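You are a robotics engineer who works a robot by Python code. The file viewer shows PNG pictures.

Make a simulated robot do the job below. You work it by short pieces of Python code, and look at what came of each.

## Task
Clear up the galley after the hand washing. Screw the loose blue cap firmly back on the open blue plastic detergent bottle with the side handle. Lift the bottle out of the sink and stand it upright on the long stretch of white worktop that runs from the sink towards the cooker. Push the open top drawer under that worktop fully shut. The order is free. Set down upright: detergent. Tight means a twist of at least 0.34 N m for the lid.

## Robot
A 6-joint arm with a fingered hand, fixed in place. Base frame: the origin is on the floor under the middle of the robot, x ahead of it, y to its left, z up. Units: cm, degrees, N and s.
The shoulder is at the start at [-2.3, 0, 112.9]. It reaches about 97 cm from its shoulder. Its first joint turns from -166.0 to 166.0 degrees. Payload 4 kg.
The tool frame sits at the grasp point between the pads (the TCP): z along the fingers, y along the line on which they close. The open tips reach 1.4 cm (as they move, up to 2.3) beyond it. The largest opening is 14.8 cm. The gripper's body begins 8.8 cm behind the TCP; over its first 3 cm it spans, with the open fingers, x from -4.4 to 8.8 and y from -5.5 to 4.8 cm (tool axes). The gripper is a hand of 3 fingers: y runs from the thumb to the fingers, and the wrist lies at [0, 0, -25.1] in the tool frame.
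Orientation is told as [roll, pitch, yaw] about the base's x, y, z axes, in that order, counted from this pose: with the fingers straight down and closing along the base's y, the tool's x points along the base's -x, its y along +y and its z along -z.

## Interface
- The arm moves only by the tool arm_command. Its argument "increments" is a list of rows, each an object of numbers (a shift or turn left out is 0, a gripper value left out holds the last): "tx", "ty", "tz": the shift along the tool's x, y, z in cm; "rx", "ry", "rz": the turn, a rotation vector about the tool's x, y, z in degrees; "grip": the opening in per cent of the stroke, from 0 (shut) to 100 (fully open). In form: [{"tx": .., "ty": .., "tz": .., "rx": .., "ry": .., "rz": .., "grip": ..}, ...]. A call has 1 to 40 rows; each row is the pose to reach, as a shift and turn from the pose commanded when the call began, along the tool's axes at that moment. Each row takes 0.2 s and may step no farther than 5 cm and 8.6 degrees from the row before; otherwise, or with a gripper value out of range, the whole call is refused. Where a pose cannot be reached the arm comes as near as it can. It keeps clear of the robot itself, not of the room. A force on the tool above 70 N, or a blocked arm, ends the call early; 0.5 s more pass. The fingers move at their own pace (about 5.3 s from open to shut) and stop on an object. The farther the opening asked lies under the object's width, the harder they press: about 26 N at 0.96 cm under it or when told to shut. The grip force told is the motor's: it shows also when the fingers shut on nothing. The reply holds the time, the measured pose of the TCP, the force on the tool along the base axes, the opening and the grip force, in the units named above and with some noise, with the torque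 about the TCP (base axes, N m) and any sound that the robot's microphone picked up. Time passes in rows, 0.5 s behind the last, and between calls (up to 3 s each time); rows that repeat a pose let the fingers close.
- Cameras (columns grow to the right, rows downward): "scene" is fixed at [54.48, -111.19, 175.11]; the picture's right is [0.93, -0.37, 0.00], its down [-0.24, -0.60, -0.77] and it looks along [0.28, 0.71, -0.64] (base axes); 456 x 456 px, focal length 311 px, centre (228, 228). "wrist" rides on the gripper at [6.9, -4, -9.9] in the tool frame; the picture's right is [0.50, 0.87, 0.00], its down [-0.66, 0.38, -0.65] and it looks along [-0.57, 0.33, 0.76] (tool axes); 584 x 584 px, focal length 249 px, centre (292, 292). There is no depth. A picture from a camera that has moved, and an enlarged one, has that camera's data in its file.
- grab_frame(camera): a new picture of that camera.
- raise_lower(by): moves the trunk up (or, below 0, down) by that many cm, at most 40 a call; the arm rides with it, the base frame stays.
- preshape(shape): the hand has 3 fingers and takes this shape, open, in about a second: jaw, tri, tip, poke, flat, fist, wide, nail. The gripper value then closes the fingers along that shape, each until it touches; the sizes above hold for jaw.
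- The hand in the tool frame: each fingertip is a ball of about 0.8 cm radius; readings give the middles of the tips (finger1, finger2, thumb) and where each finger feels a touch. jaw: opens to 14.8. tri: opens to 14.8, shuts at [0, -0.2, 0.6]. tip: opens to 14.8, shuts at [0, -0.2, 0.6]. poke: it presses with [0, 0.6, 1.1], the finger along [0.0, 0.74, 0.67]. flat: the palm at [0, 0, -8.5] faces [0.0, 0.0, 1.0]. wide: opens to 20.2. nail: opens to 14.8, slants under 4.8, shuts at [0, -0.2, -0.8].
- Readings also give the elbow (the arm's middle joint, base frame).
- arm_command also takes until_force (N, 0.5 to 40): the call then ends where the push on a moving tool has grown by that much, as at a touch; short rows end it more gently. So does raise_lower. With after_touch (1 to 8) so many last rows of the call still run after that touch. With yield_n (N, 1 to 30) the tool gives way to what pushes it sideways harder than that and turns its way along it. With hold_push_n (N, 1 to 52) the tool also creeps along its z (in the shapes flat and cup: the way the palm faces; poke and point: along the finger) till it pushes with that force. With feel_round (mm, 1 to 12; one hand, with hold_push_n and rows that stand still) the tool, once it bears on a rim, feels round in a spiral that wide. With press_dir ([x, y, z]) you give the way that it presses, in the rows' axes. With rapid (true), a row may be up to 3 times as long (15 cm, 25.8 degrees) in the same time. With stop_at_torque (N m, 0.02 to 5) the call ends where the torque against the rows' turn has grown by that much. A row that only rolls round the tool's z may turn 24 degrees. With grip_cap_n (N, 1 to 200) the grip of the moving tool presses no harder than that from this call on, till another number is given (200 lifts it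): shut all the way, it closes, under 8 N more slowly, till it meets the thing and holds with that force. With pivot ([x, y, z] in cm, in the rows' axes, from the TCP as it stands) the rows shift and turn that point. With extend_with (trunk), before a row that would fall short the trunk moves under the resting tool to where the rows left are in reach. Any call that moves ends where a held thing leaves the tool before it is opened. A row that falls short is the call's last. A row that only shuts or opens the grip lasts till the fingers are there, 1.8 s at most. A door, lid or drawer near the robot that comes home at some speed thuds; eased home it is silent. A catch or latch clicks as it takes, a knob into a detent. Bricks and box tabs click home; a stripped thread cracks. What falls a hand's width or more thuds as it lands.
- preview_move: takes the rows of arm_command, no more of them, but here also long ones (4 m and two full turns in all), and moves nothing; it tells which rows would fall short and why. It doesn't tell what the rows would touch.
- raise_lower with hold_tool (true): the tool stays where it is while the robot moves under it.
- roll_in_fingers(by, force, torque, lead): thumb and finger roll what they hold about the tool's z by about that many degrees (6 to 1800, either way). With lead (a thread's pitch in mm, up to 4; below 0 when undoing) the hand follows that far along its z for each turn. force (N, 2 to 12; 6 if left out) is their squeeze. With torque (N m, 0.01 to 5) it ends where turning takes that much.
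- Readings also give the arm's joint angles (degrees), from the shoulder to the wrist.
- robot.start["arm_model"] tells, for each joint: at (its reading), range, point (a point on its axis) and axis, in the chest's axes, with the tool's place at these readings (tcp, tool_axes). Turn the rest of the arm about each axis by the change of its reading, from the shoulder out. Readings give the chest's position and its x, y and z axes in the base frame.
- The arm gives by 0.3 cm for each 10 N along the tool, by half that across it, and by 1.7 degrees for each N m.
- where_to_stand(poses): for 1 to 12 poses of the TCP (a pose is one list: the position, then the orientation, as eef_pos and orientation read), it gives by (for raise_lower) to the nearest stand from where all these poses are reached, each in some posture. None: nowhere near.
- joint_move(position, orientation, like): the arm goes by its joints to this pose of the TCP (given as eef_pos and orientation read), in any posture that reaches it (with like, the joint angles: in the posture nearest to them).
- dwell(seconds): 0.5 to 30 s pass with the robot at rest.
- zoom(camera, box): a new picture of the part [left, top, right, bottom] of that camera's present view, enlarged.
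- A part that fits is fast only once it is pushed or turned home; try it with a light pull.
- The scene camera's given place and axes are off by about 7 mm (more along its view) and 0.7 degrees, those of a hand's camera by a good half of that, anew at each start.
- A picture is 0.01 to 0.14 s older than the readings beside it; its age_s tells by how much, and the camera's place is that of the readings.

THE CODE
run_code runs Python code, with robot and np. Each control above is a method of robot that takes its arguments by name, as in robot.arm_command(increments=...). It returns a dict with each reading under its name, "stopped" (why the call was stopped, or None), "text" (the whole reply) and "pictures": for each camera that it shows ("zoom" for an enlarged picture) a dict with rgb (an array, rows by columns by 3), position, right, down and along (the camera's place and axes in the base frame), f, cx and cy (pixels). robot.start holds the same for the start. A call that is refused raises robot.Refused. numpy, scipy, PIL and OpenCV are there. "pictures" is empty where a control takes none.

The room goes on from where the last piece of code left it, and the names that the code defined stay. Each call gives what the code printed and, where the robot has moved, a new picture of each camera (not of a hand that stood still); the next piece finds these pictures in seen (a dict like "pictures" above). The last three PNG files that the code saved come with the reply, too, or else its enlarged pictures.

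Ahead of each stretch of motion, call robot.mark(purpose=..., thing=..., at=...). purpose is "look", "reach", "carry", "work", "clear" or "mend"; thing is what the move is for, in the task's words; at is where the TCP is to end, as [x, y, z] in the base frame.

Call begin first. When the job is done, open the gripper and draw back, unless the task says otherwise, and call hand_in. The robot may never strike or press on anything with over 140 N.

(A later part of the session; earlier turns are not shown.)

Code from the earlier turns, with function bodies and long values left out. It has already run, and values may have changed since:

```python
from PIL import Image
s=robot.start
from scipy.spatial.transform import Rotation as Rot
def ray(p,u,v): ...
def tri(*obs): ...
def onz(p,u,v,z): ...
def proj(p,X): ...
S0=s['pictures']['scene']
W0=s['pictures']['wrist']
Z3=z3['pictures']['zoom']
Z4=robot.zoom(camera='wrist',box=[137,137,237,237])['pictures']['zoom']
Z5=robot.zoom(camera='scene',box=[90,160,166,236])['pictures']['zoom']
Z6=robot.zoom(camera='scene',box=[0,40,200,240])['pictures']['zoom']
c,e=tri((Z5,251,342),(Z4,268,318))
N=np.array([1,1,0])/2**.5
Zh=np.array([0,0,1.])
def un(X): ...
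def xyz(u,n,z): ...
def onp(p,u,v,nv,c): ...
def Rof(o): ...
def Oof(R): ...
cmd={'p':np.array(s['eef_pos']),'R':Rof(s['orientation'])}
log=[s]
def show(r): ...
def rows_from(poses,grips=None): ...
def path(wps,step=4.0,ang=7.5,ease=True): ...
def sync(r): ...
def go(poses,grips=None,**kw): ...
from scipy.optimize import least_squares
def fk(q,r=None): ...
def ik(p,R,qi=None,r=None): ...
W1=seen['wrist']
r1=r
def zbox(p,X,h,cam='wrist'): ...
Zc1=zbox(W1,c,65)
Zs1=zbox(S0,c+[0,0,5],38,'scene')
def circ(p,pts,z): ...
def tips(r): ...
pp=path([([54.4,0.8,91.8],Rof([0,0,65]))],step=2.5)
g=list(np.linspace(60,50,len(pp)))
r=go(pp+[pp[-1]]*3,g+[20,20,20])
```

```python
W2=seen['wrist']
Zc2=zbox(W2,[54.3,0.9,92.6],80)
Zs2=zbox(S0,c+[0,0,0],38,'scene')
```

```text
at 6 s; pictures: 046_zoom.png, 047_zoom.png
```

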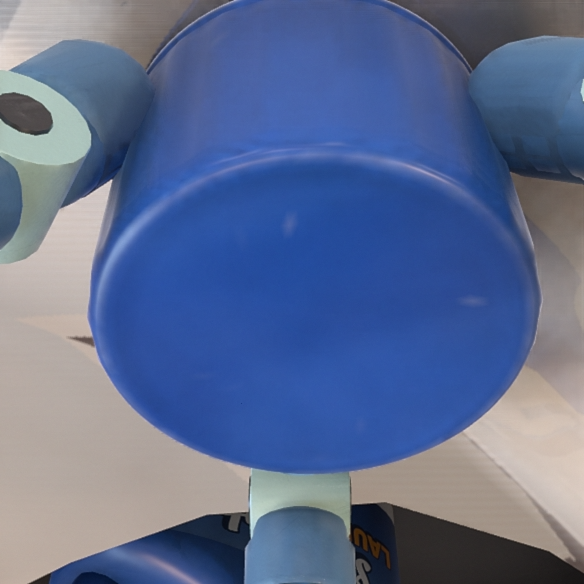

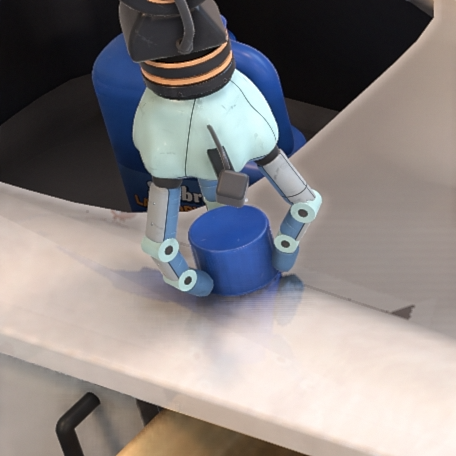

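```python
for yaw in (90,95,100): print(yaw,ik(np.array([54.65,30.45,97]),Rof([0,0,yaw])))
yaw0=min((abs(ik(np.array([54.65,30.45,97]),Rof([0,0,y]))[0][6]+158),y) for y in range(85,110))[1];print(yaw0)
robot.mark(purpose='carry',thing='loose blue cap',at=[54.65,30.45,97.7])
pp=path([([54.4,2.0,97],Rof([0,0,68])),([54.5,14,103.5],Rof([0,0,82])),([54.7,30.45,104],Rof([0,0,yaw0]))],step=3.5)
r=go(pp);r3=r
```

```text
90 (array([ -28.78,   44.87,    0.  ,   63.72,   -3.93,   64.96, -149.75]), np.float64(3.8458806574890454e-10))
95 (array([ -28.78,   44.87,    0.  ,   63.72,   -3.93,   64.96, -154.75]), np.float64(2.324595277835051e-14))
100 (array([ -28.78,   44.87,    0.  ,   63.72,   -3.93,   64.96, -159.75]), np.float64(2.5087045712790044e-14))
98
time_s: 8.7
eef_pos: [54.77, 30.67, 104.03]
orientation: [0.1, -0.1, 97.8]
ft_force: [-0.9, 0.4, 0.3]
wrist_torque: [-0.01, 0.01, 0.01]
width: 5.04
grasp_force: 26.3
shape: jaw
fingertips: [[2.86, 1.62, 0.63], [-2.82, 1.66, 0.56], [0.05, -3.23, 0.42]]
touch: [[2.5, 1.53, 0.57], [-2.4, 1.49, 0.6], [0.08, -2.79, 0.48]]
joint angles: [-29.1, 42.0, 0.0, 57.4, -3.6, 74.2, -157.9]
elbow: [25.41, 13.52, 134.5]
joints allow a turn about the tool's z of: [330.0, -10.0]
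trunk travel left (down, up): [-27.8, 3.9]
chest position: [-5.29, 0.06, 113.29]
chest axes: [[0.9917, 0.0001, -0.1288], [-0.0001, 1.0, 0.0002], [0.1288, -0.0002, 0.9917]]
at 9 s; pictures: scene, wrist
```

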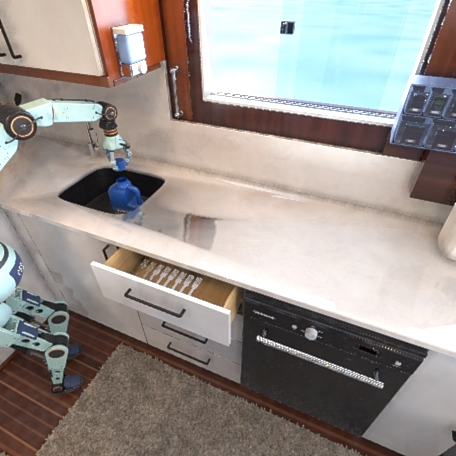

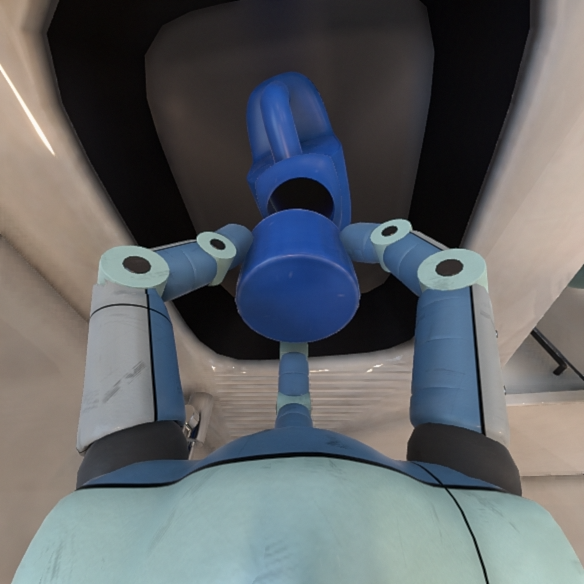

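```python
W3=seen['wrist']
Zn3=zbox(W3,[54.65,30.45,95.2],55)
Zc3=robot.zoom(camera='wrist',box=[215,190,380,355])['pictures']['zoom']
Zs3=zbox(S0,[54.65,30.45,99],38,'scene')
```

```text
at 9 s; pictures: 050_zoom.png, 051_zoom.png, 052_zoom.png
```

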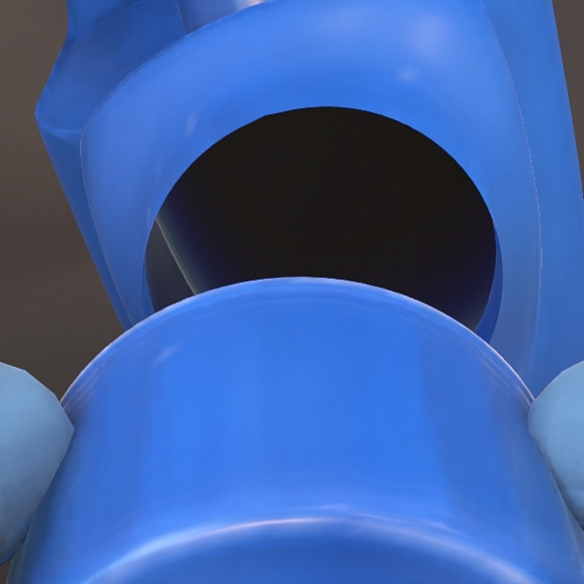

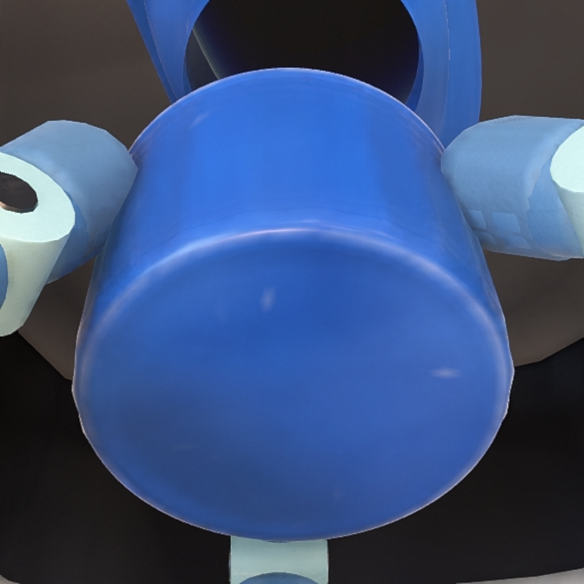

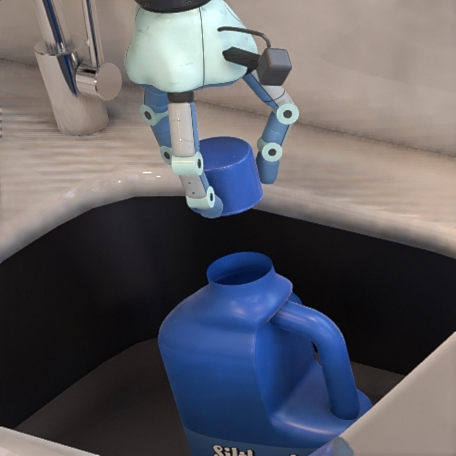

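```python
npts=[(155,312),(145,265),(157,213),(200,155),(265,116),(327,106),(400,122),(460,168),(495,225),(503,275),(490,340)]
for z in (94.6,94.9,95.2,95.5):
    print(z,circ(Zn3,npts,z),circ(Z3,[(242,482),(373,472),(307,425),(307,531)],z),circ(Zs3,[(207,273),(273,263),(240,251),(240,285)],z))
zc=104.03
for dz in (2.4,2.7,3.0):
    print('cap bottom',dz,circ(Zn3,[(62,400),(130,328),(200,292),(300,277),(400,294),(478,335),(533,400)],zc-dz))
for dz in (0.8,1.0,1.3):
    print('cap top',dz,circ(Zc3,[(73,385),(514,375),(295,541),(130,478),(460,473)],zc+dz), circ(Zc2,[(89,315),(541,300),(315,473),(150,415),(480,408)],91.99+dz))
print('scene cap top',onz(Zs3,223,154,zc+1.3),'at table',onz(Z5,251,342,93.3))
```

```text
94.6 [54.17 30.35  5.33] [54.94 30.84  5.35] [54.79 31.99  5.4 ]
94.9 [54.26 30.26  5.25] [54.78 30.67  5.31] [54.79 31.46  5.38]
95.2 [54.34 30.16  5.17] [54.62 30.51  5.27] [54.79 30.92  5.36]
95.5 [54.43 30.07  5.08] [54.46 30.34  5.23] [54.79 30.39  5.34]
cap bottom 2.4 [54.76 30.4   5.71]
cap bottom 2.7 [54.64 30.55  5.85]
cap bottom 3.0 [54.52 30.7   5.99]
cap top 0.8 [54.28 30.9   6.06] [53.99  1.37  5.89]
cap top 1.0 [54.4  30.75  5.93] [54.01  1.18  5.76]
cap top 1.3 [54.59 30.53  5.73] [54.04  0.9   5.56]
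scene cap top [ 55.64  30.89 105.33] at table [54.87  1.46 93.3 ]
at 9 s; pictures: none, as the robot has not moved
```

```python
robot.mark(purpose='carry',thing='loose blue cap',at=[54.27,30.28,97.5])
pp=path([([54.27,30.28,99.0],Rof([0,0,yaw0]))],step=2.5)
r=go(pp);r4=r
Zn4=robot.zoom(camera='wrist',box=[240,160,350,270])['pictures']['zoom']
Zs4=zbox(S0,[54.65,30.45,97],38,'scene')
Image.fromarray(Zs4['rgb'][140:320,140:320]).resize((900,900),Image.BICUBIC).save('a.png')
Image.fromarray(Zn4['rgb']).save('b.png')
```

```text
time_s: 10.0
eef_pos: [54.23, 30.29, 100.02]
orientation: [0.0, 0.4, 98.0]
ft_force: [2.4, 2.1, 24.5]
wrist_torque: [-0.64, 0.14, 0.12]
width: 5.34
grasp_force: 26.2
shape: jaw
fingertips: [[2.8, 1.77, 0.11], [-2.97, 1.46, 0.53], [-0.03, -3.28, 0.59]]
touch: [[2.41, 1.34, 0.33], [-2.5, 1.32, 0.53], [0.06, -2.89, 0.56]]
joint angles: [-29.1, 43.0, 0.0, 62.3, -4.3, 68.4, -157.4]
elbow: [25.03, 13.79, 134.57]
joints allow a turn about the tool's z of: [330.0, -10.0]
trunk travel left (down, up): [-27.8, 3.9]
chest position: [-5.42, -0.09, 113.29]
chest axes: [[0.9919, 0.0001, -0.1274], [0.0, 1.0, 0.0005], [0.1274, -0.0005, 0.9919]]
at 10 s; pictures: scene, wrist, a.png, b.png
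```

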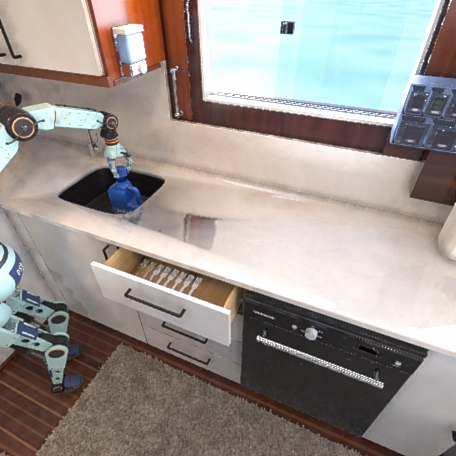

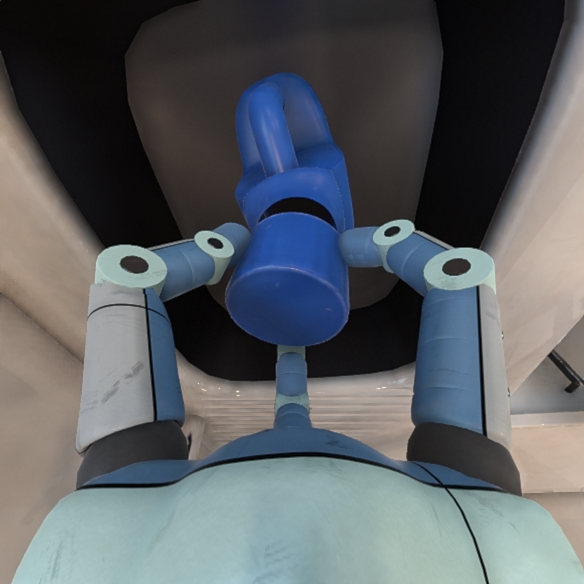

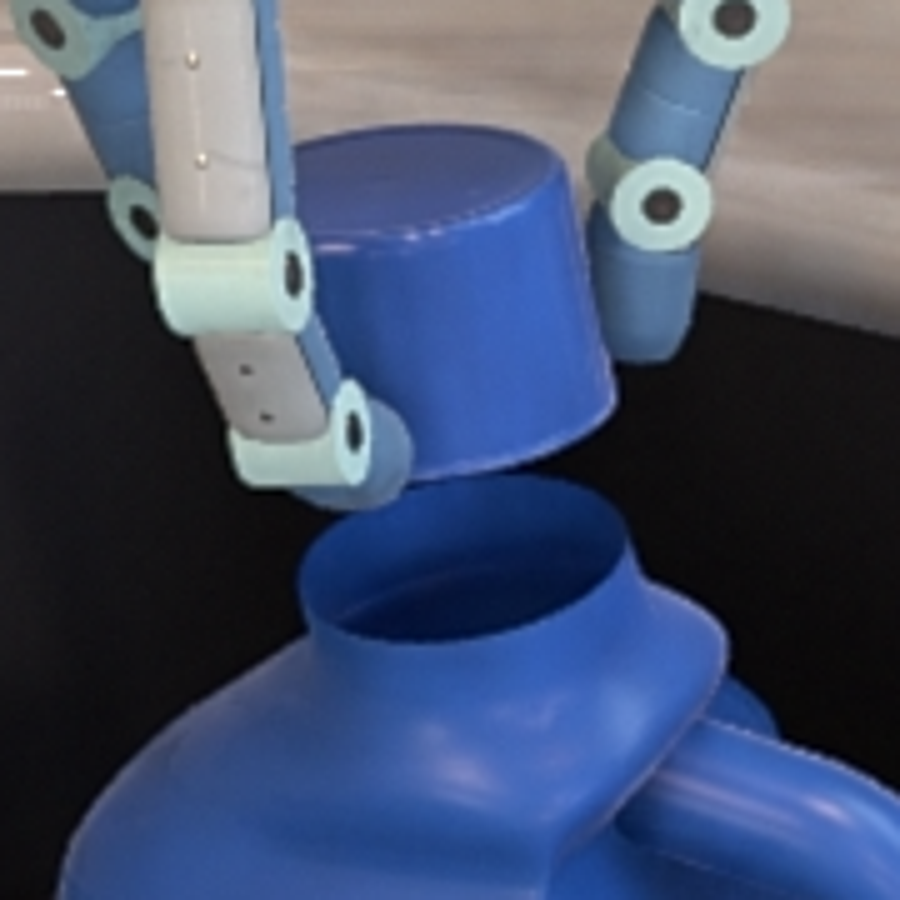

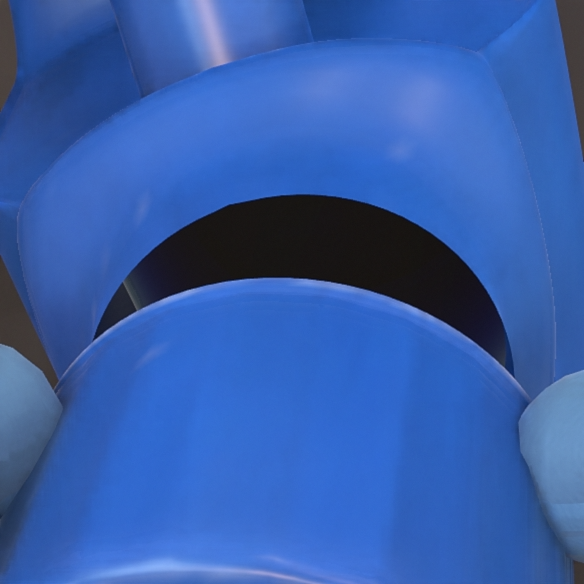

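```python
Zc4=robot.zoom(camera='wrist',box=[205,190,370,355])['pictures']['zoom']
npts4=[(93,340),(123,282),(170,235),(230,205),(305,194),(380,208),(440,245),(490,305),(513,372)]
for z in (94.6,94.9,95.2,95.5):
    print(z,circ(Zn4,npts4,z),circ(Zn3,npts,z))
print(Zn4['position'],seen['wrist']['position'],Zc4['position'])
```

```text
94.6 [53.91 30.37  5.43] [54.17 30.35  5.33]
94.9 [54.02 30.25  5.32] [54.26 30.26  5.25]
95.2 [54.12 30.12  5.22] [54.34 30.16  5.17]
95.5 [54.22 30.    5.11] [54.43 30.07  5.08]
[ 59.18  24.13 109.92] [ 59.18  24.13 109.92] [ 59.18  24.13 109.92]
at 10 s; pictures: 057_zoom.png
```

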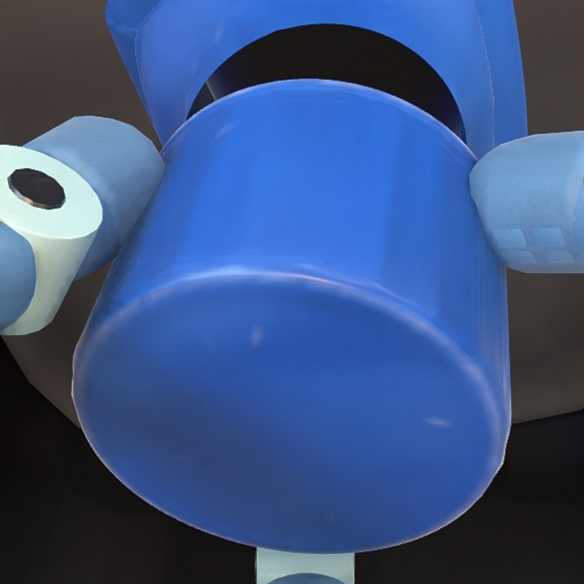

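```python
robot.mark(purpose='mend',thing='loose blue cap',at=[54.2,30.1,100.8])
pp=path([([54.2,30.1,100.8],Rof([0,0,yaw0]))],step=1.0,ease=False)
r=go(pp);r5=r
Zn5=robot.zoom(camera='wrist',box=[240,160,350,270])['pictures']['zoom']
Zc5=robot.zoom(camera='wrist',box=[205,190,370,355])['pictures']['zoom']
Zs5=zbox(S0,[54.65,30.45,97],38,'scene')
```

```text
time_s: 10.9
eef_pos: [54.21, 30.21, 100.68]
orientation: [0.1, -0.1, 97.9]
ft_force: [2.1, -1.0, -0.4]
wrist_torque: [-0.04, -0.03, 0.03]
width: 5.3
grasp_force: 26.4
shape: jaw
fingertips: [[2.92, 1.67, 0.41], [-2.9, 1.52, 0.59], [0.02, -3.43, 0.44]]
touch: [[2.48, 1.36, 0.49], [-2.49, 1.35, 0.53], [-0.03, -2.86, 0.45]]
joint angles: [-29.0, 41.8, 0.0, 63.3, -3.8, 68.5, -157.6]
elbow: [24.9, 13.31, 134.82]
joints allow a turn about the tool's z of: [330.0, -10.0]
trunk travel left (down, up): [-27.8, 3.9]
chest position: [-5.25, 0.08, 113.24]
chest axes: [[0.9916, 0.0, -0.1294], [0.0, 1.0, 0.0], [0.1294, 0.0, 0.9916]]
at 11 s; pictures: scene, wrist, 059_zoom.png, 060_zoom.png, 061_zoom.png
```

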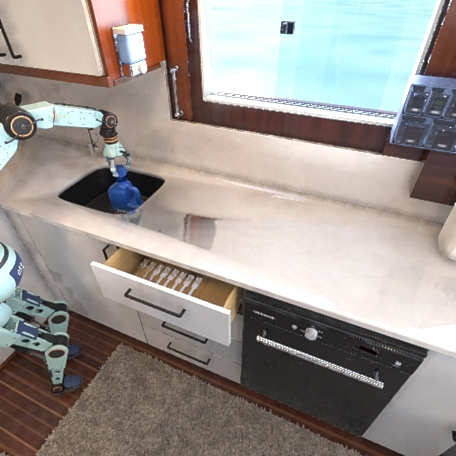

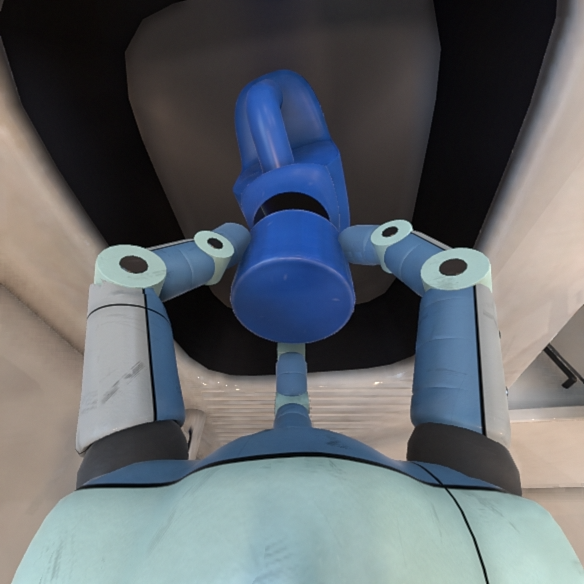

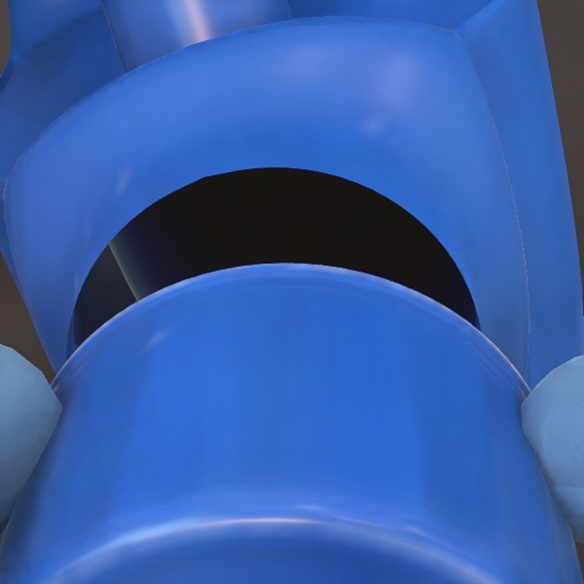

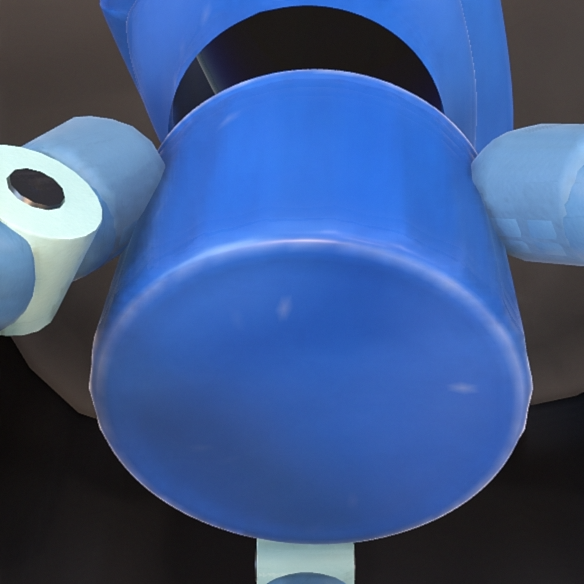

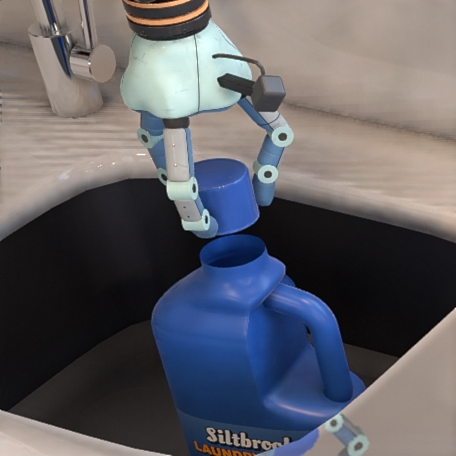

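```python
npts5=[(68,350),(75,305),(110,243),(150,205),(205,177),(278,167),(350,179),(410,213),(460,270),(481,328)]
for z in (94.6,94.9,95.2,95.5):
    print(z,circ(Zn5,npts5,z),circ(Zs5,[(200,256),(267,245),(233,234),(233,268)],z))
zc=100.68
for dz in (2.1,2.4,2.7):
    print('cap bottom',dz,circ(Zn5,[(52,388),(100,328),(200,276),(290,263),(400,285),(481,331),(529,392)],zc-dz))
for dz in (1.0,1.3,1.6):
    print('cap top',dz,circ(Zc5,[(90,385),(533,385),(305,543),(150,482),(470,487)],zc+dz))
print(Zn5['position'],seen['wrist']['position'],Zc5['position'])
for nm,p,pts,z in [('table',Zc1,[(289,160),(437,240),(350,372),(217,317)],93.27),('held',Zc2,[(290,223),(471,301),(358,423),(207,375)],93.3),('3',Zc3,[(268,297),(446,373),(337,492),(186,446)],105.4),('4',Zc4,[(256,335),(436,422),(329,518),(175,470)],101.5),('5',Zc5,[(284,307),(463,387),(352,499),(200,450)],102.1)]:
    M=np.array([[54.85,-.97,0],[52.53,.04,0],[53.6,2.36,0],[55.82,1.6,0]])-[54.35,.7,0]
    def f(x):
        R=Rot.from_rotvec(x[3:]).as_matrix();return (proj(p,M@R.T+x[:3])-np.array(pts)).ravel()
    x0=np.r_[onz(p,*np.mean(pts,0),z),0,0,0 if z<95 else .57]
    so=least_squares(f,x0);print(nm,so.x[:3],np.degrees(Rot.from_rotvec(so.x[3:]).as_matrix()[:2,2]),np.abs(so.fun).max())
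```

```text
94.6 [53.94 30.51  5.46] [54.74 31.85  5.44]
94.9 [54.04 30.39  5.36] [54.74 31.32  5.42]
95.2 [54.13 30.27  5.25] [54.74 30.79  5.4 ]
95.5 [54.23 30.15  5.15] [54.74 30.26  5.38]
cap bottom 2.1 [54.07 30.13  5.67]
cap bottom 2.4 [53.94 30.28  5.81]
cap bottom 2.7 [53.82 30.44  5.96]
cap top 1.0 [53.69 30.72  6.05]
cap top 1.3 [53.87 30.5   5.85]
cap top 1.6 [54.04 30.27  5.65]
[ 58.97  24.02 110.6 ] [ 58.97  24.02 110.6 ] [ 58.97  24.02 110.6 ]
table [54.3   0.67 93.2 ] [ 0.75 -2.14] 0.570568155834053
held [53.94  1.12 93.06] [ 0.29 -1.78] 3.125989598628678
3 [ 54.63  30.39 105.47] [ 1.06 -1.12] 1.8968513159000508
4 [ 54.35  30.73 101.85] [1.75 4.81] 2.415349545471713
5 [ 54.01  30.3  102.36] [0.92 1.06] 1.6448412627704556
at 11 s; pictures: none, as the robot has not moved
```

```python
robot.mark(purpose='work',thing='blue cap on the detergent bottle',at=[54.2,30.1,98.5])
r=go([(cmd['p'],cmd['R'])]*8,hold_push_n=8,feel_round=5);r6=r
Zc6=robot.zoom(camera='wrist',box=[205,170,385,350])['pictures']['zoom']
Zs6=zbox(S0,[54.65,30.45,97],38,'scene')
```

```text
time_s: 16.1
eef_pos: [54.2, 30.09, 97.23]
orientation: [-2.1, -3.6, 97.8]
ft_force: [-0.2, -3.3, 0.7]
mean force: [0.46, -0.14, 2.47]
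wrist_torque: [0.02, -0.02, 0.01]
width: 5.25
grasp_force: 26.0
shape: jaw
fingertips: [[2.72, 1.67, 0.28], [-3.06, 1.43, 0.55], [0.01, -3.45, 0.59]]
touch: [[2.35, 1.49, 0.37], [-2.5, 1.31, 0.46], [-0.01, -2.97, 0.57]]
joint angles: [-27.7, 41.6, 0.0, 69.6, -0.9, 59.1, -159.9]
elbow: [25.14, 13.04, 135.07]
joints allow a turn about the tool's z of: [330.0, -10.0]
the tool went since the first touch: [0.19, -0.11, -3.35]
trunk travel left (down, up): [-27.8, 3.9]
chest position: [-5.29, 0.04, 113.25]
chest axes: [[0.9917, 0.0, -0.1289], [0.0, 1.0, 0.0003], [0.1289, -0.0003, 0.9917]]
stopped in row 8: it sank and bears again, or is held from two sides; the commanded pose is now the measured one
at 16 s; pictures: scene, wrist, 064_zoom.png, 065_zoom.png
```

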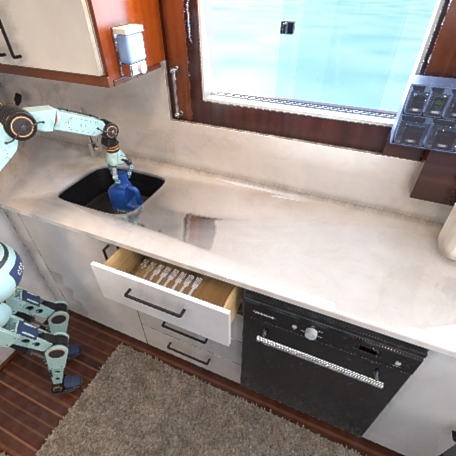

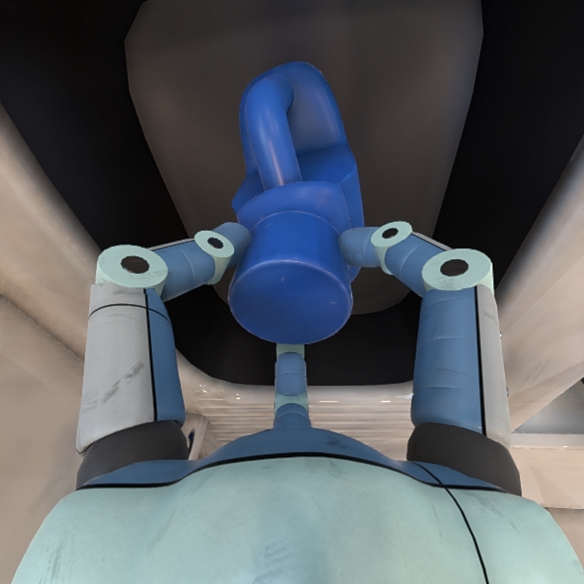

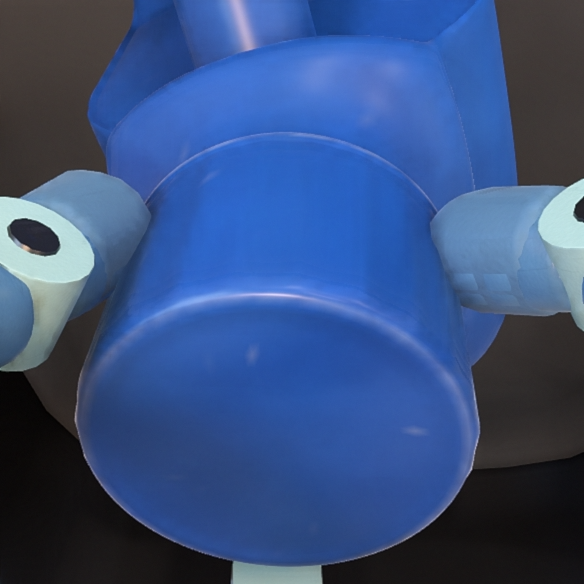

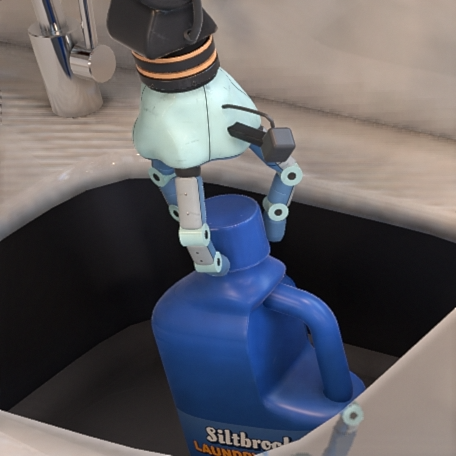

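```python
M=np.array([[54.85,-.97,0],[52.53,.04,0],[53.6,2.36,0],[55.82,1.6,0]])-[54.35,.7,0]
def cappose(p,pts,z,yaw):
    def f(x):
        R=Rot.from_rotvec(x[3:]).as_matrix();return (proj(p,M@R.T+x[:3])-np.array(pts)).ravel()
    so=least_squares(f,np.r_[onz(p,*np.mean(pts,0),z),0,0,yaw]);return so.x[:3],np.degrees(Rot.from_rotvec(so.x[3:]).as_matrix()[:2,2]),np.abs(so.fun).max()
print(cappose(Zc6,[(252,353),(416,431),(315,525),(175,480)],98.9,.57))
for z in (94.7,95,95.3): print('bottom',z,circ(Zc6,[(147,203),(200,157),(285,132),(370,155),(436,210)],z))
for z in (98.5,98.8,99.1): print('top',z,circ(Zc6,[(76,415),(480,438),(285,565),(135,510),(420,526)],z))
print(-cmd['R'][:,2])
Image.fromarray(np.hstack([Zs5['rgb'][150:450,140:380],Zs6['rgb'][150:450,140:380]])).resize((1440,900),Image.BICUBIC).save('a.png')
```

```text
(array([54.19, 30.12, 98.99]), array([-0.12, -0.42]), np.float64(1.3825158011144936))
bottom 94.7 [54.06 30.39  5.89]
bottom 95 [54.18 30.21  5.75]
bottom 95.3 [54.3  30.03  5.6 ]
top 98.5 [53.96 30.52  5.94]
top 98.8 [54.13 30.26  5.73]
top 99.1 [54.31 30.    5.52]
[-0.03 -0.07  1.  ]
at 16 s; pictures: a.png
```

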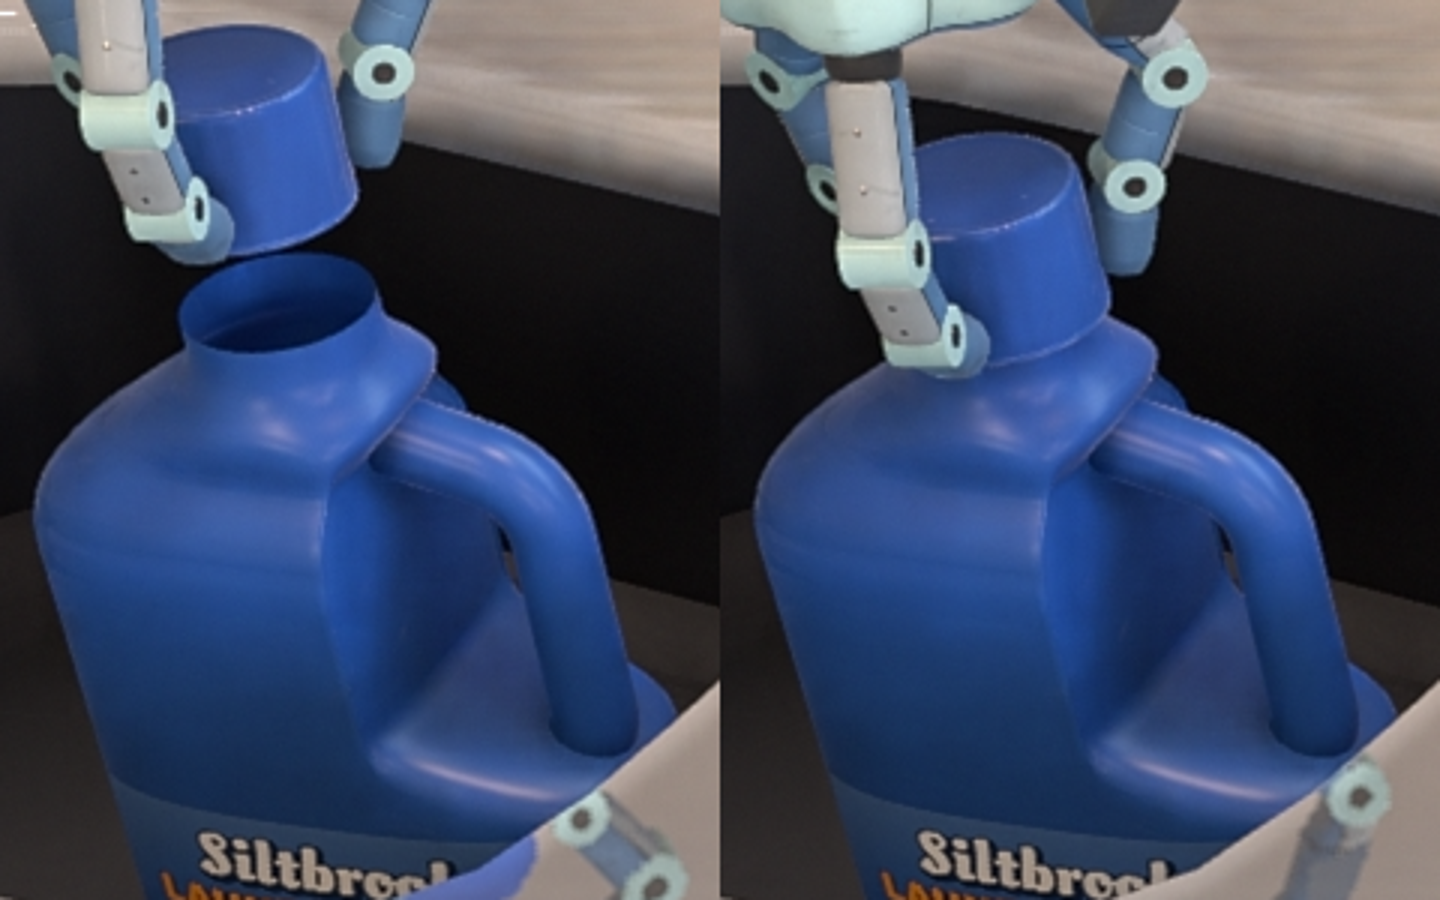

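```python
robot.mark(purpose='work',thing='blue cap on the detergent bottle',at=[54.2,30.1,96.9])
def screw(angles,**kw):
    ax=cmd['R'].T@np.array([0,0,-1.])
    rows=[dict(rx=float(ax[0]*a),ry=float(ax[1]*a),rz=float(ax[2]*a)) for a in angles]
    r=robot.arm_command(increments=rows,press_dir=[float(a) for a in ax],**kw);log.append(r);sync(r);print(r['text']);return r
r7=screw(np.cumsum([2,4,6]+[8]*37),hold_push_n=15,stop_at_torque=0.22)
Zc7=robot.zoom(camera='wrist',box=[205,170,385,350])['pictures']['zoom']
Zs7=zbox(S0,[54.65,30.45,97],38,'scene')
```

```text
time_s: 23.6
eef_pos: [54.33, 30.09, 97.03]
orientation: [-2.0, -3.7, -158.3]
ft_force: [0.8, -2.1, 2.9]
wrist_torque: [0.04, 0.14, 0.01]
width: 5.26
grasp_force: 25.7
shape: jaw
fingertips: [[2.72, 1.67, 0.28], [-3.06, 1.43, 0.55], [-0.03, -3.31, 0.59]]
touch: [[2.36, 1.55, 0.34], [-2.48, 1.27, 0.62], [0.0, -2.85, 0.59]]
joint angles: [-27.7, 47.2, 0.0, 59.2, -1.1, 70.6, 96.4]
elbow: [27.01, 14.05, 132.14]
joints allow a turn about the tool's z of: [70.0, -270.0]
trunk travel left (down, up): [-27.8, 3.9]
chest position: [-5.29, 0.06, 113.25]
chest axes: [[0.9916, 0.0, -0.129], [0.0, 1.0, 0.0002], [0.129, -0.0002, 0.9916]]
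stopped in row 35: the torque grew by the amount asked; the commanded pose is now the measured one
at 24 s; pictures: scene, wrist, 068_zoom.png, 069_zoom.png
```

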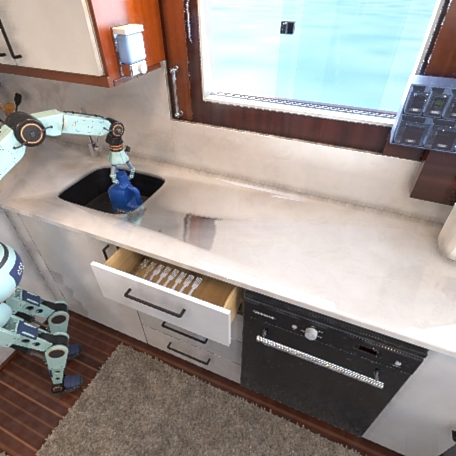

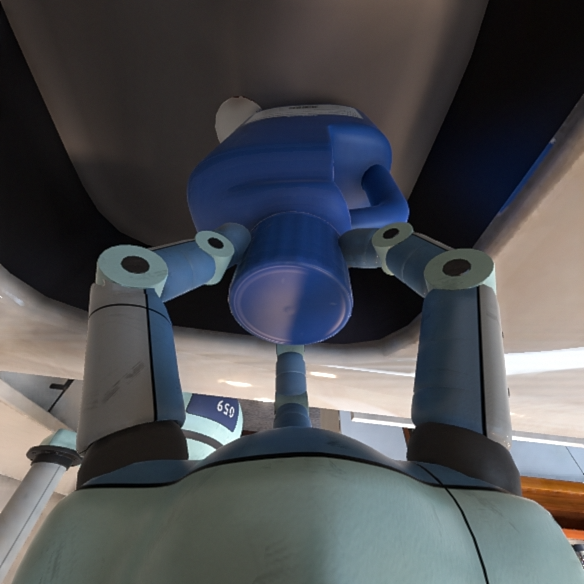

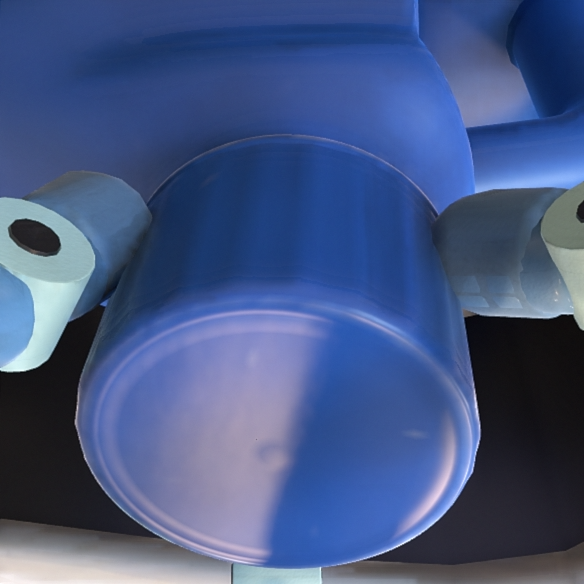

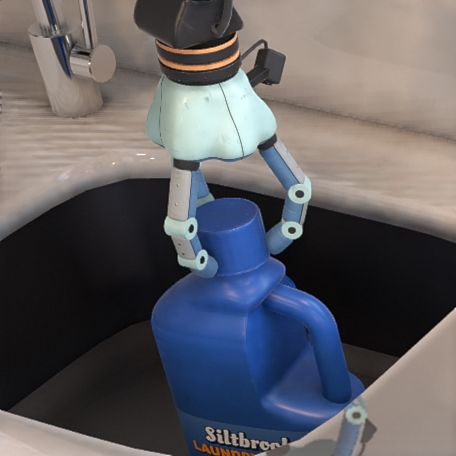

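```python
r8=screw(np.cumsum([0.2,0.3,0.5,1]+[1.8]*33),hold_push_n=20,stop_at_torque=0.5)
Zc8=robot.zoom(camera='wrist',box=[205,170,385,350])['pictures']['zoom']
Zs8=zbox(S0,[54.65,30.45,97],38,'scene')
```

```text
time_s: 33.4
eef_pos: [54.53, 30.4, 96.74]
orientation: [-2.4, -1.9, 156.0]
ft_force: [0.9, 0.6, 4.7]
wrist_torque: [-0.22, -0.28, 0.27]
width: 5.34
grasp_force: 25.7
shape: jaw
fingertips: [[3.75, 1.0, 0.41], [-1.87, 2.0, 0.41], [0.0, -3.3, 0.56]]
touch: [[3.27, 0.9, 0.39], [-1.45, 1.69, 0.41], [0.08, -2.89, 0.47]]
joint angles: [-27.5, 44.5, 0.0, 64.6, -0.5, 63.7, 141.5]
elbow: [26.02, 13.43, 133.41]
joints allow a turn about the tool's z of: [30.0, -310.0]
trunk travel left (down, up): [-27.8, 3.9]
chest position: [-5.44, -0.01, 113.33]
chest axes: [[0.9917, 0.0, -0.1288], [0.0, 1.0, 0.0001], [0.1288, -0.0001, 0.9917]]
stopped in row 30: the torque grew by the amount asked; the commanded pose is now the measured one
at 33 s; pictures: scene, wrist, 072_zoom.png, 073_zoom.png
```

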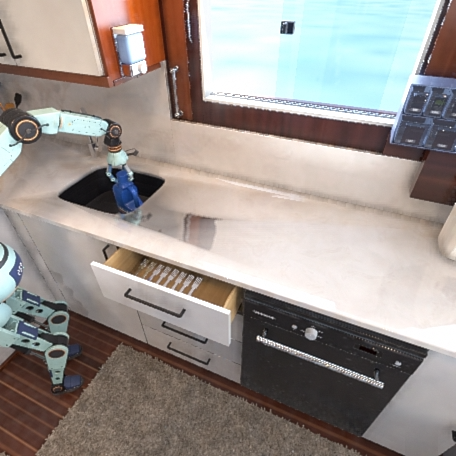

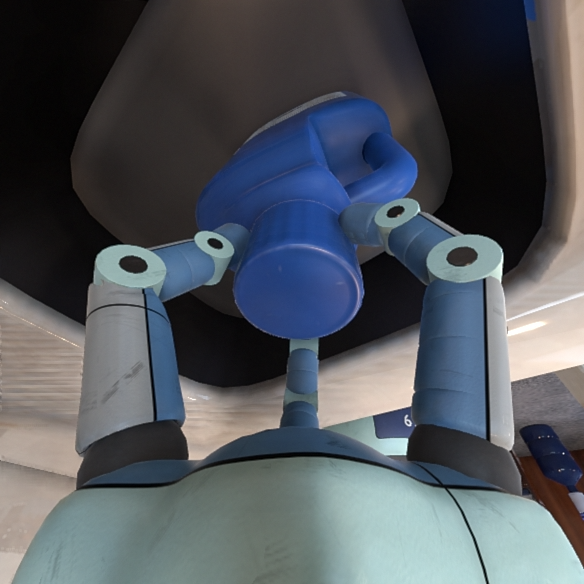

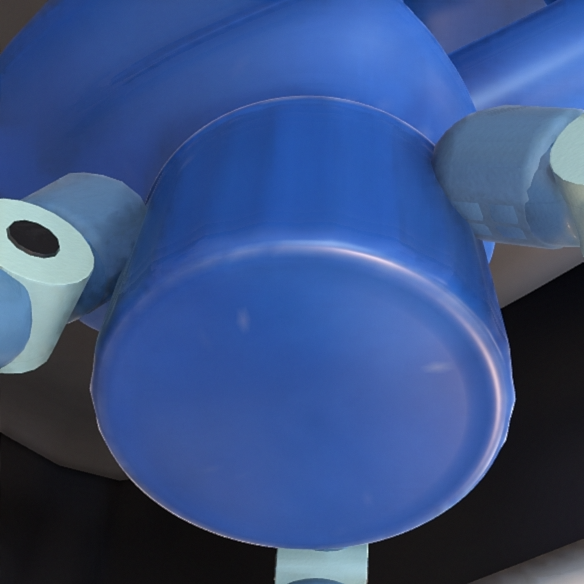

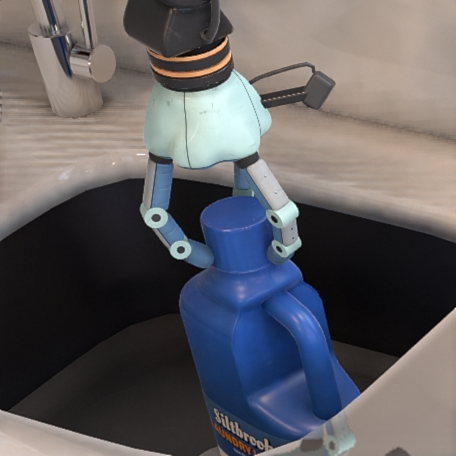

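```python
def Rz(a): return Rot.from_euler('z',a,degrees=True).as_matrix()
robot.mark(purpose='carry',thing='detergent bottle',at=[61.5,-3.5,114.3])
p8,R8=cmd['p'].copy(),cmd['R'].copy()
pp=[(p8+[0,0,dz],Rz(a)@R8) for dz,a in [(0.1,3),(0.3,7),(0.7,11),(1.4,15),(2.3,20),(3.3,25),(4.2,29),(4.7,31)]]
r9=go(pp)
Zc9=robot.zoom(camera='wrist',box=[205,170,385,350])['pictures']['zoom']
Zs9=zbox(S0,[54.65,30.45,94],38,'scene')
```

```text
time_s: 35.9
eef_pos: [54.79, 30.24, 101.24]
orientation: [-2.5, -2.6, -173.6]
ft_force: [0.6, 0.1, -16.7]
wrist_torque: [-0.1, -0.05, -0.02]
width: 5.14
grasp_force: 25.9
shape: jaw
fingertips: [[3.57, 1.29, 0.61], [-2.09, 2.02, 0.5], [0.04, -3.22, 0.49]]
touch: [[3.08, 1.11, 0.56], [-1.75, 1.75, 0.5], [0.07, -2.78, 0.5]]
joint angles: [-27.5, 43.7, 0.0, 58.6, -0.1, 72.8, 111.0]
elbow: [26.07, 13.0, 134.06]
joints allow a turn about the tool's z of: [60.0, -280.0]
trunk travel left (down, up): [-27.8, 3.9]
chest position: [-5.25, 0.04, 113.27]
chest axes: [[0.9915, -0.0001, -0.13], [0.0, 1.0, -0.0006], [0.13, 0.0006, 0.9915]]
at 36 s; pictures: scene, wrist, 076_zoom.png, 077_zoom.png
```

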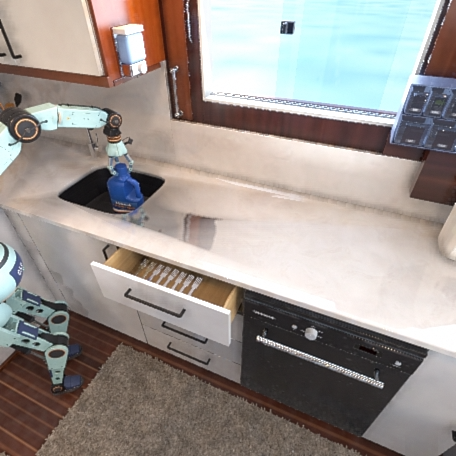

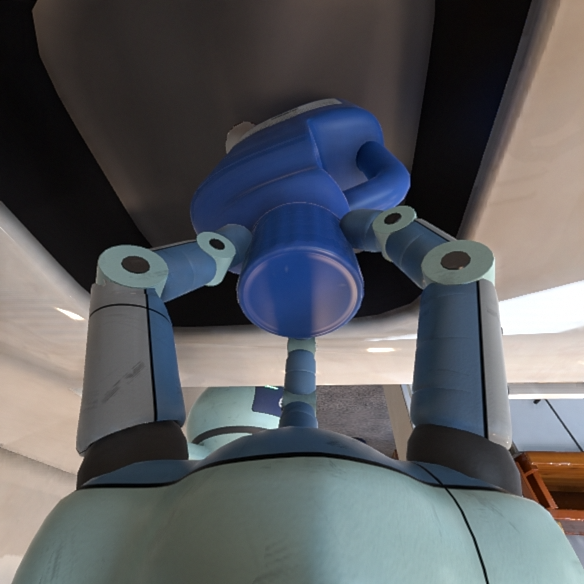

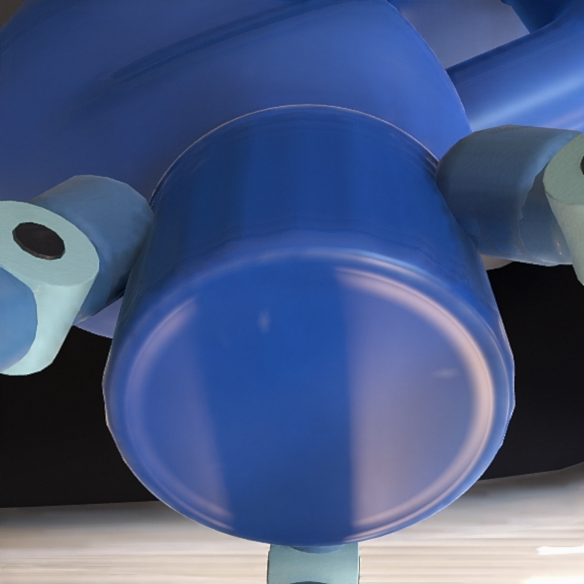

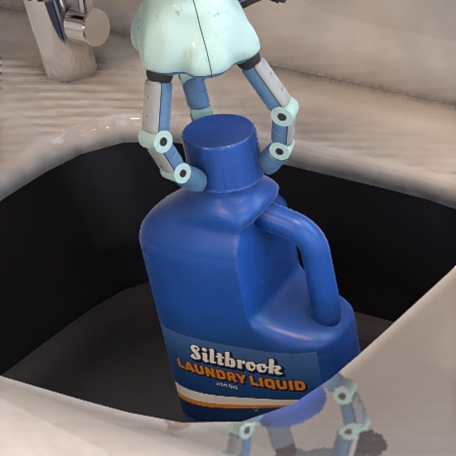

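```python
import os,glob
W9=seen['wrist']
fs=sorted(glob.glob('**/*.png',recursive=True));print(fs[-30:])
for f in fs:
    if 'wrist' in f: last=f
print(Image.open(last).info)
Zd9=robot.zoom(camera='wrist',box=[200,60,400,260])['pictures']['zoom']
```

```text
['pics/051_zoom.png', 'pics/052_zoom.png', 'pics/054_zoom.png', 'pics/055_zoom.png', 'pics/056_scene.png', 'pics/056_wrist.png', 'pics/057_zoom.png', 'pics/059_zoom.png', 'pics/060_zoom.png', 'pics/061_zoom.png', 'pics/062_scene.png', 'pics/062_wrist.png', 'pics/064_zoom.png', 'pics/065_zoom.png', 'pics/066_scene.png', 'pics/066_wrist.png', 'pics/068_zoom.png', 'pics/069_zoom.png', 'pics/070_scene.png', 'pics/070_wrist.png', 'pics/072_zoom.png', 'pics/073_zoom.png', 'pics/074_scene.png', 'pics/074_wrist.png', 'pics/076_zoom.png', 'pics/077_zoom.png', 'pics/078_scene.png', 'pics/078_wrist.png', 's0.png', 'w0.png']
{}
at 36 s; pictures: 079_zoom.png
```

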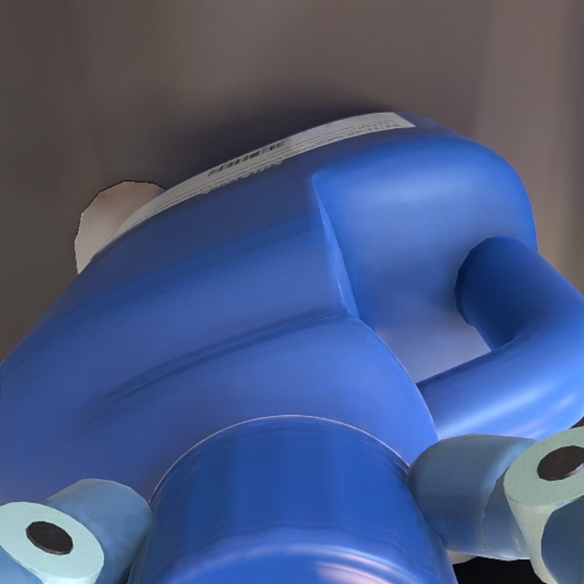

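```python
for z in (68,69,70,71,72,73,74):
    print(z,circ(Z3,[(387,125),(415,123),(440,130),(457,150),(463,178),(455,205),(435,229)],z),circ(Zd9,[(78,272),(75,245),(82,213),(100,192),(128,181),(163,186)],z))
def tiltn(a): # top of the hand towards the robot (-n)
    return Rot.from_rotvec(np.cross(Zh,-N)*np.radians(a)).as_matrix()
R9=cmd['R'].copy();print(un(cmd['p']),un(-R9[:,2]))
```

```text
68 [49.95 37.64  7.31] [48.54 36.38  7.34]
69 [49.7 37.2  7.2] [48.84 36.34  7.17]
70 [49.45 36.77  7.09] [49.15 36.29  7.  ]
71 [49.2  36.34  6.98] [49.46 36.25  6.83]
72 [48.95 35.91  6.87] [49.77 36.21  6.66]
73 [48.7  35.47  6.76] [50.07 36.16  6.49]
74 [48.45 35.04  6.65] [50.38 36.12  6.32]
[ 17.06  60.05 101.44] [0.05 0.   1.  ]
at 36 s; pictures: none, as the robot has not moved
```

```python
print('rim',[un(onz(W0,u/2,v/2,89.4))[:2] for u,v in [(525,362),(560,346),(600,331),(700,299),(800,270)]])
def report(pp):
    q=None
    for p,R in pp:
        q,e=ik(p,R,q);w=un(fk(q)[2][5])
        print(un(p),'wrist',w,'j4 %.0f j7 %.0f e %.2f'%(q[3],q[6],e),'cupb %.1f'%(np.linalg.norm([max(0,w[0]-29.6),max(0,52.5-w[1]),max(0,140.5-w[2])])))
pp=path([(xyz(16.8,55,104),tiltn(4)@R9),(xyz(16.5,49.8,108.5),tiltn(9)@R9),(xyz(16.5,48.7,113),tiltn(10)@R9)],step=1.8)
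report(pp)
robot.mark(purpose='carry',thing='detergent bottle',at=[60.5,-3.5,115.8])
r10=go(pp)
Zs10=robot.zoom(camera='scene',box=[50,60,200,210+0])['pictures']['zoom']
Zs10b=robot.zoom(camera='scene',box=[70,135,160,225])['pictures']['zoom']
Zc10=robot.zoom(camera='wrist',box=[205,170,385,350])['pictures']['zoom']
```

```text
rim [array([25.68, 41.83]), array([22.4 , 41.37]), array([18.87, 41.12]), array([10.6 , 40.91]), array([ 2.92, 40.92])]
[ 17.03  59.5  101.66] wrist [ 18.37  59.32 126.69] j4 62 j7 111 e 0.00 cupb 13.8
[ 16.98  58.4  102.13] wrist [ 18.32  57.86 127.16] j4 67 j7 110 e 0.00 cupb 13.3
[ 16.9   56.86 102.9 ] wrist [ 18.24  55.8  127.91] j4 73 j7 110 e 0.00 cupb 12.6
[ 16.82  55.38 103.76] wrist [ 18.16  53.78 128.74] j4 78 j7 109 e 0.00 cupb 11.8
[ 16.74  53.94 104.68] wrist [ 18.07  51.78 129.62] j4 82 j7 108 e 0.00 cupb 10.9
[ 16.65  52.52 105.64] wrist [ 17.98  49.77 130.52] j4 86 j7 107 e 0.00 cupb 10.3
[ 16.57  51.18 106.71] wrist [ 17.9   47.86 131.52] j4 90 j7 106 e 0.00 cupb 10.1
[ 16.51  50.07 108.  ] wrist [ 17.84  46.26 132.75] j4 92 j7 105 e 0.00 cupb 10.0
[ 16.49  49.38 109.57] wrist [ 17.83  45.29 134.27] j4 93 j7 104 e 0.00 cupb 9.5
[ 16.49  48.91 111.21] wrist [ 17.82  44.65 135.88] j4 93 j7 104 e 0.00 cupb 9.1
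[ 16.49  48.74 112.4 ] wrist [ 17.83  44.4  137.06] j4 92 j7 104 e 0.00 cupb 8.8
[ 16.5  48.7 113. ] wrist [ 17.84  44.36 137.66] j4 92 j7 104 e 0.00 cupb 8.6
time_s: 39.0
eef_pos: [46.36, 22.72, 112.76]
orientation: [-8.4, 4.9, -173.7]
ft_force: [-0.4, -0.2, -17.8]
wrist_torque: [-0.38, 0.22, 0.03]
width: 5.09
grasp_force: 26.3
shape: jaw
fingertips: [[3.06, 1.63, 0.58], [-2.72, 1.58, 0.55], [-0.09, -3.25, 0.47]]
touch: [[2.65, 1.4, 0.61], [-2.25, 1.46, 0.53], [0.1, -2.77, 0.49]]
joint angles: [-23.5, 13.9, 0.0, 90.5, 4.1, 61.6, 104.7]
elbow: [14.22, 4.81, 146.35]
joints allow a turn about the tool's z of: [60.0, -270.0]
trunk travel left (down, up): [-27.8, 3.9]
chest position: [-5.26, 0.04, 113.27]
chest axes: [[0.9915, -0.0001, -0.1299], [0.0, 1.0, -0.0005], [0.1299, 0.0005, 0.9915]]
at 39 s; pictures: scene, wrist, 081_zoom.png, 082_zoom.png, 083_zoom.png
```

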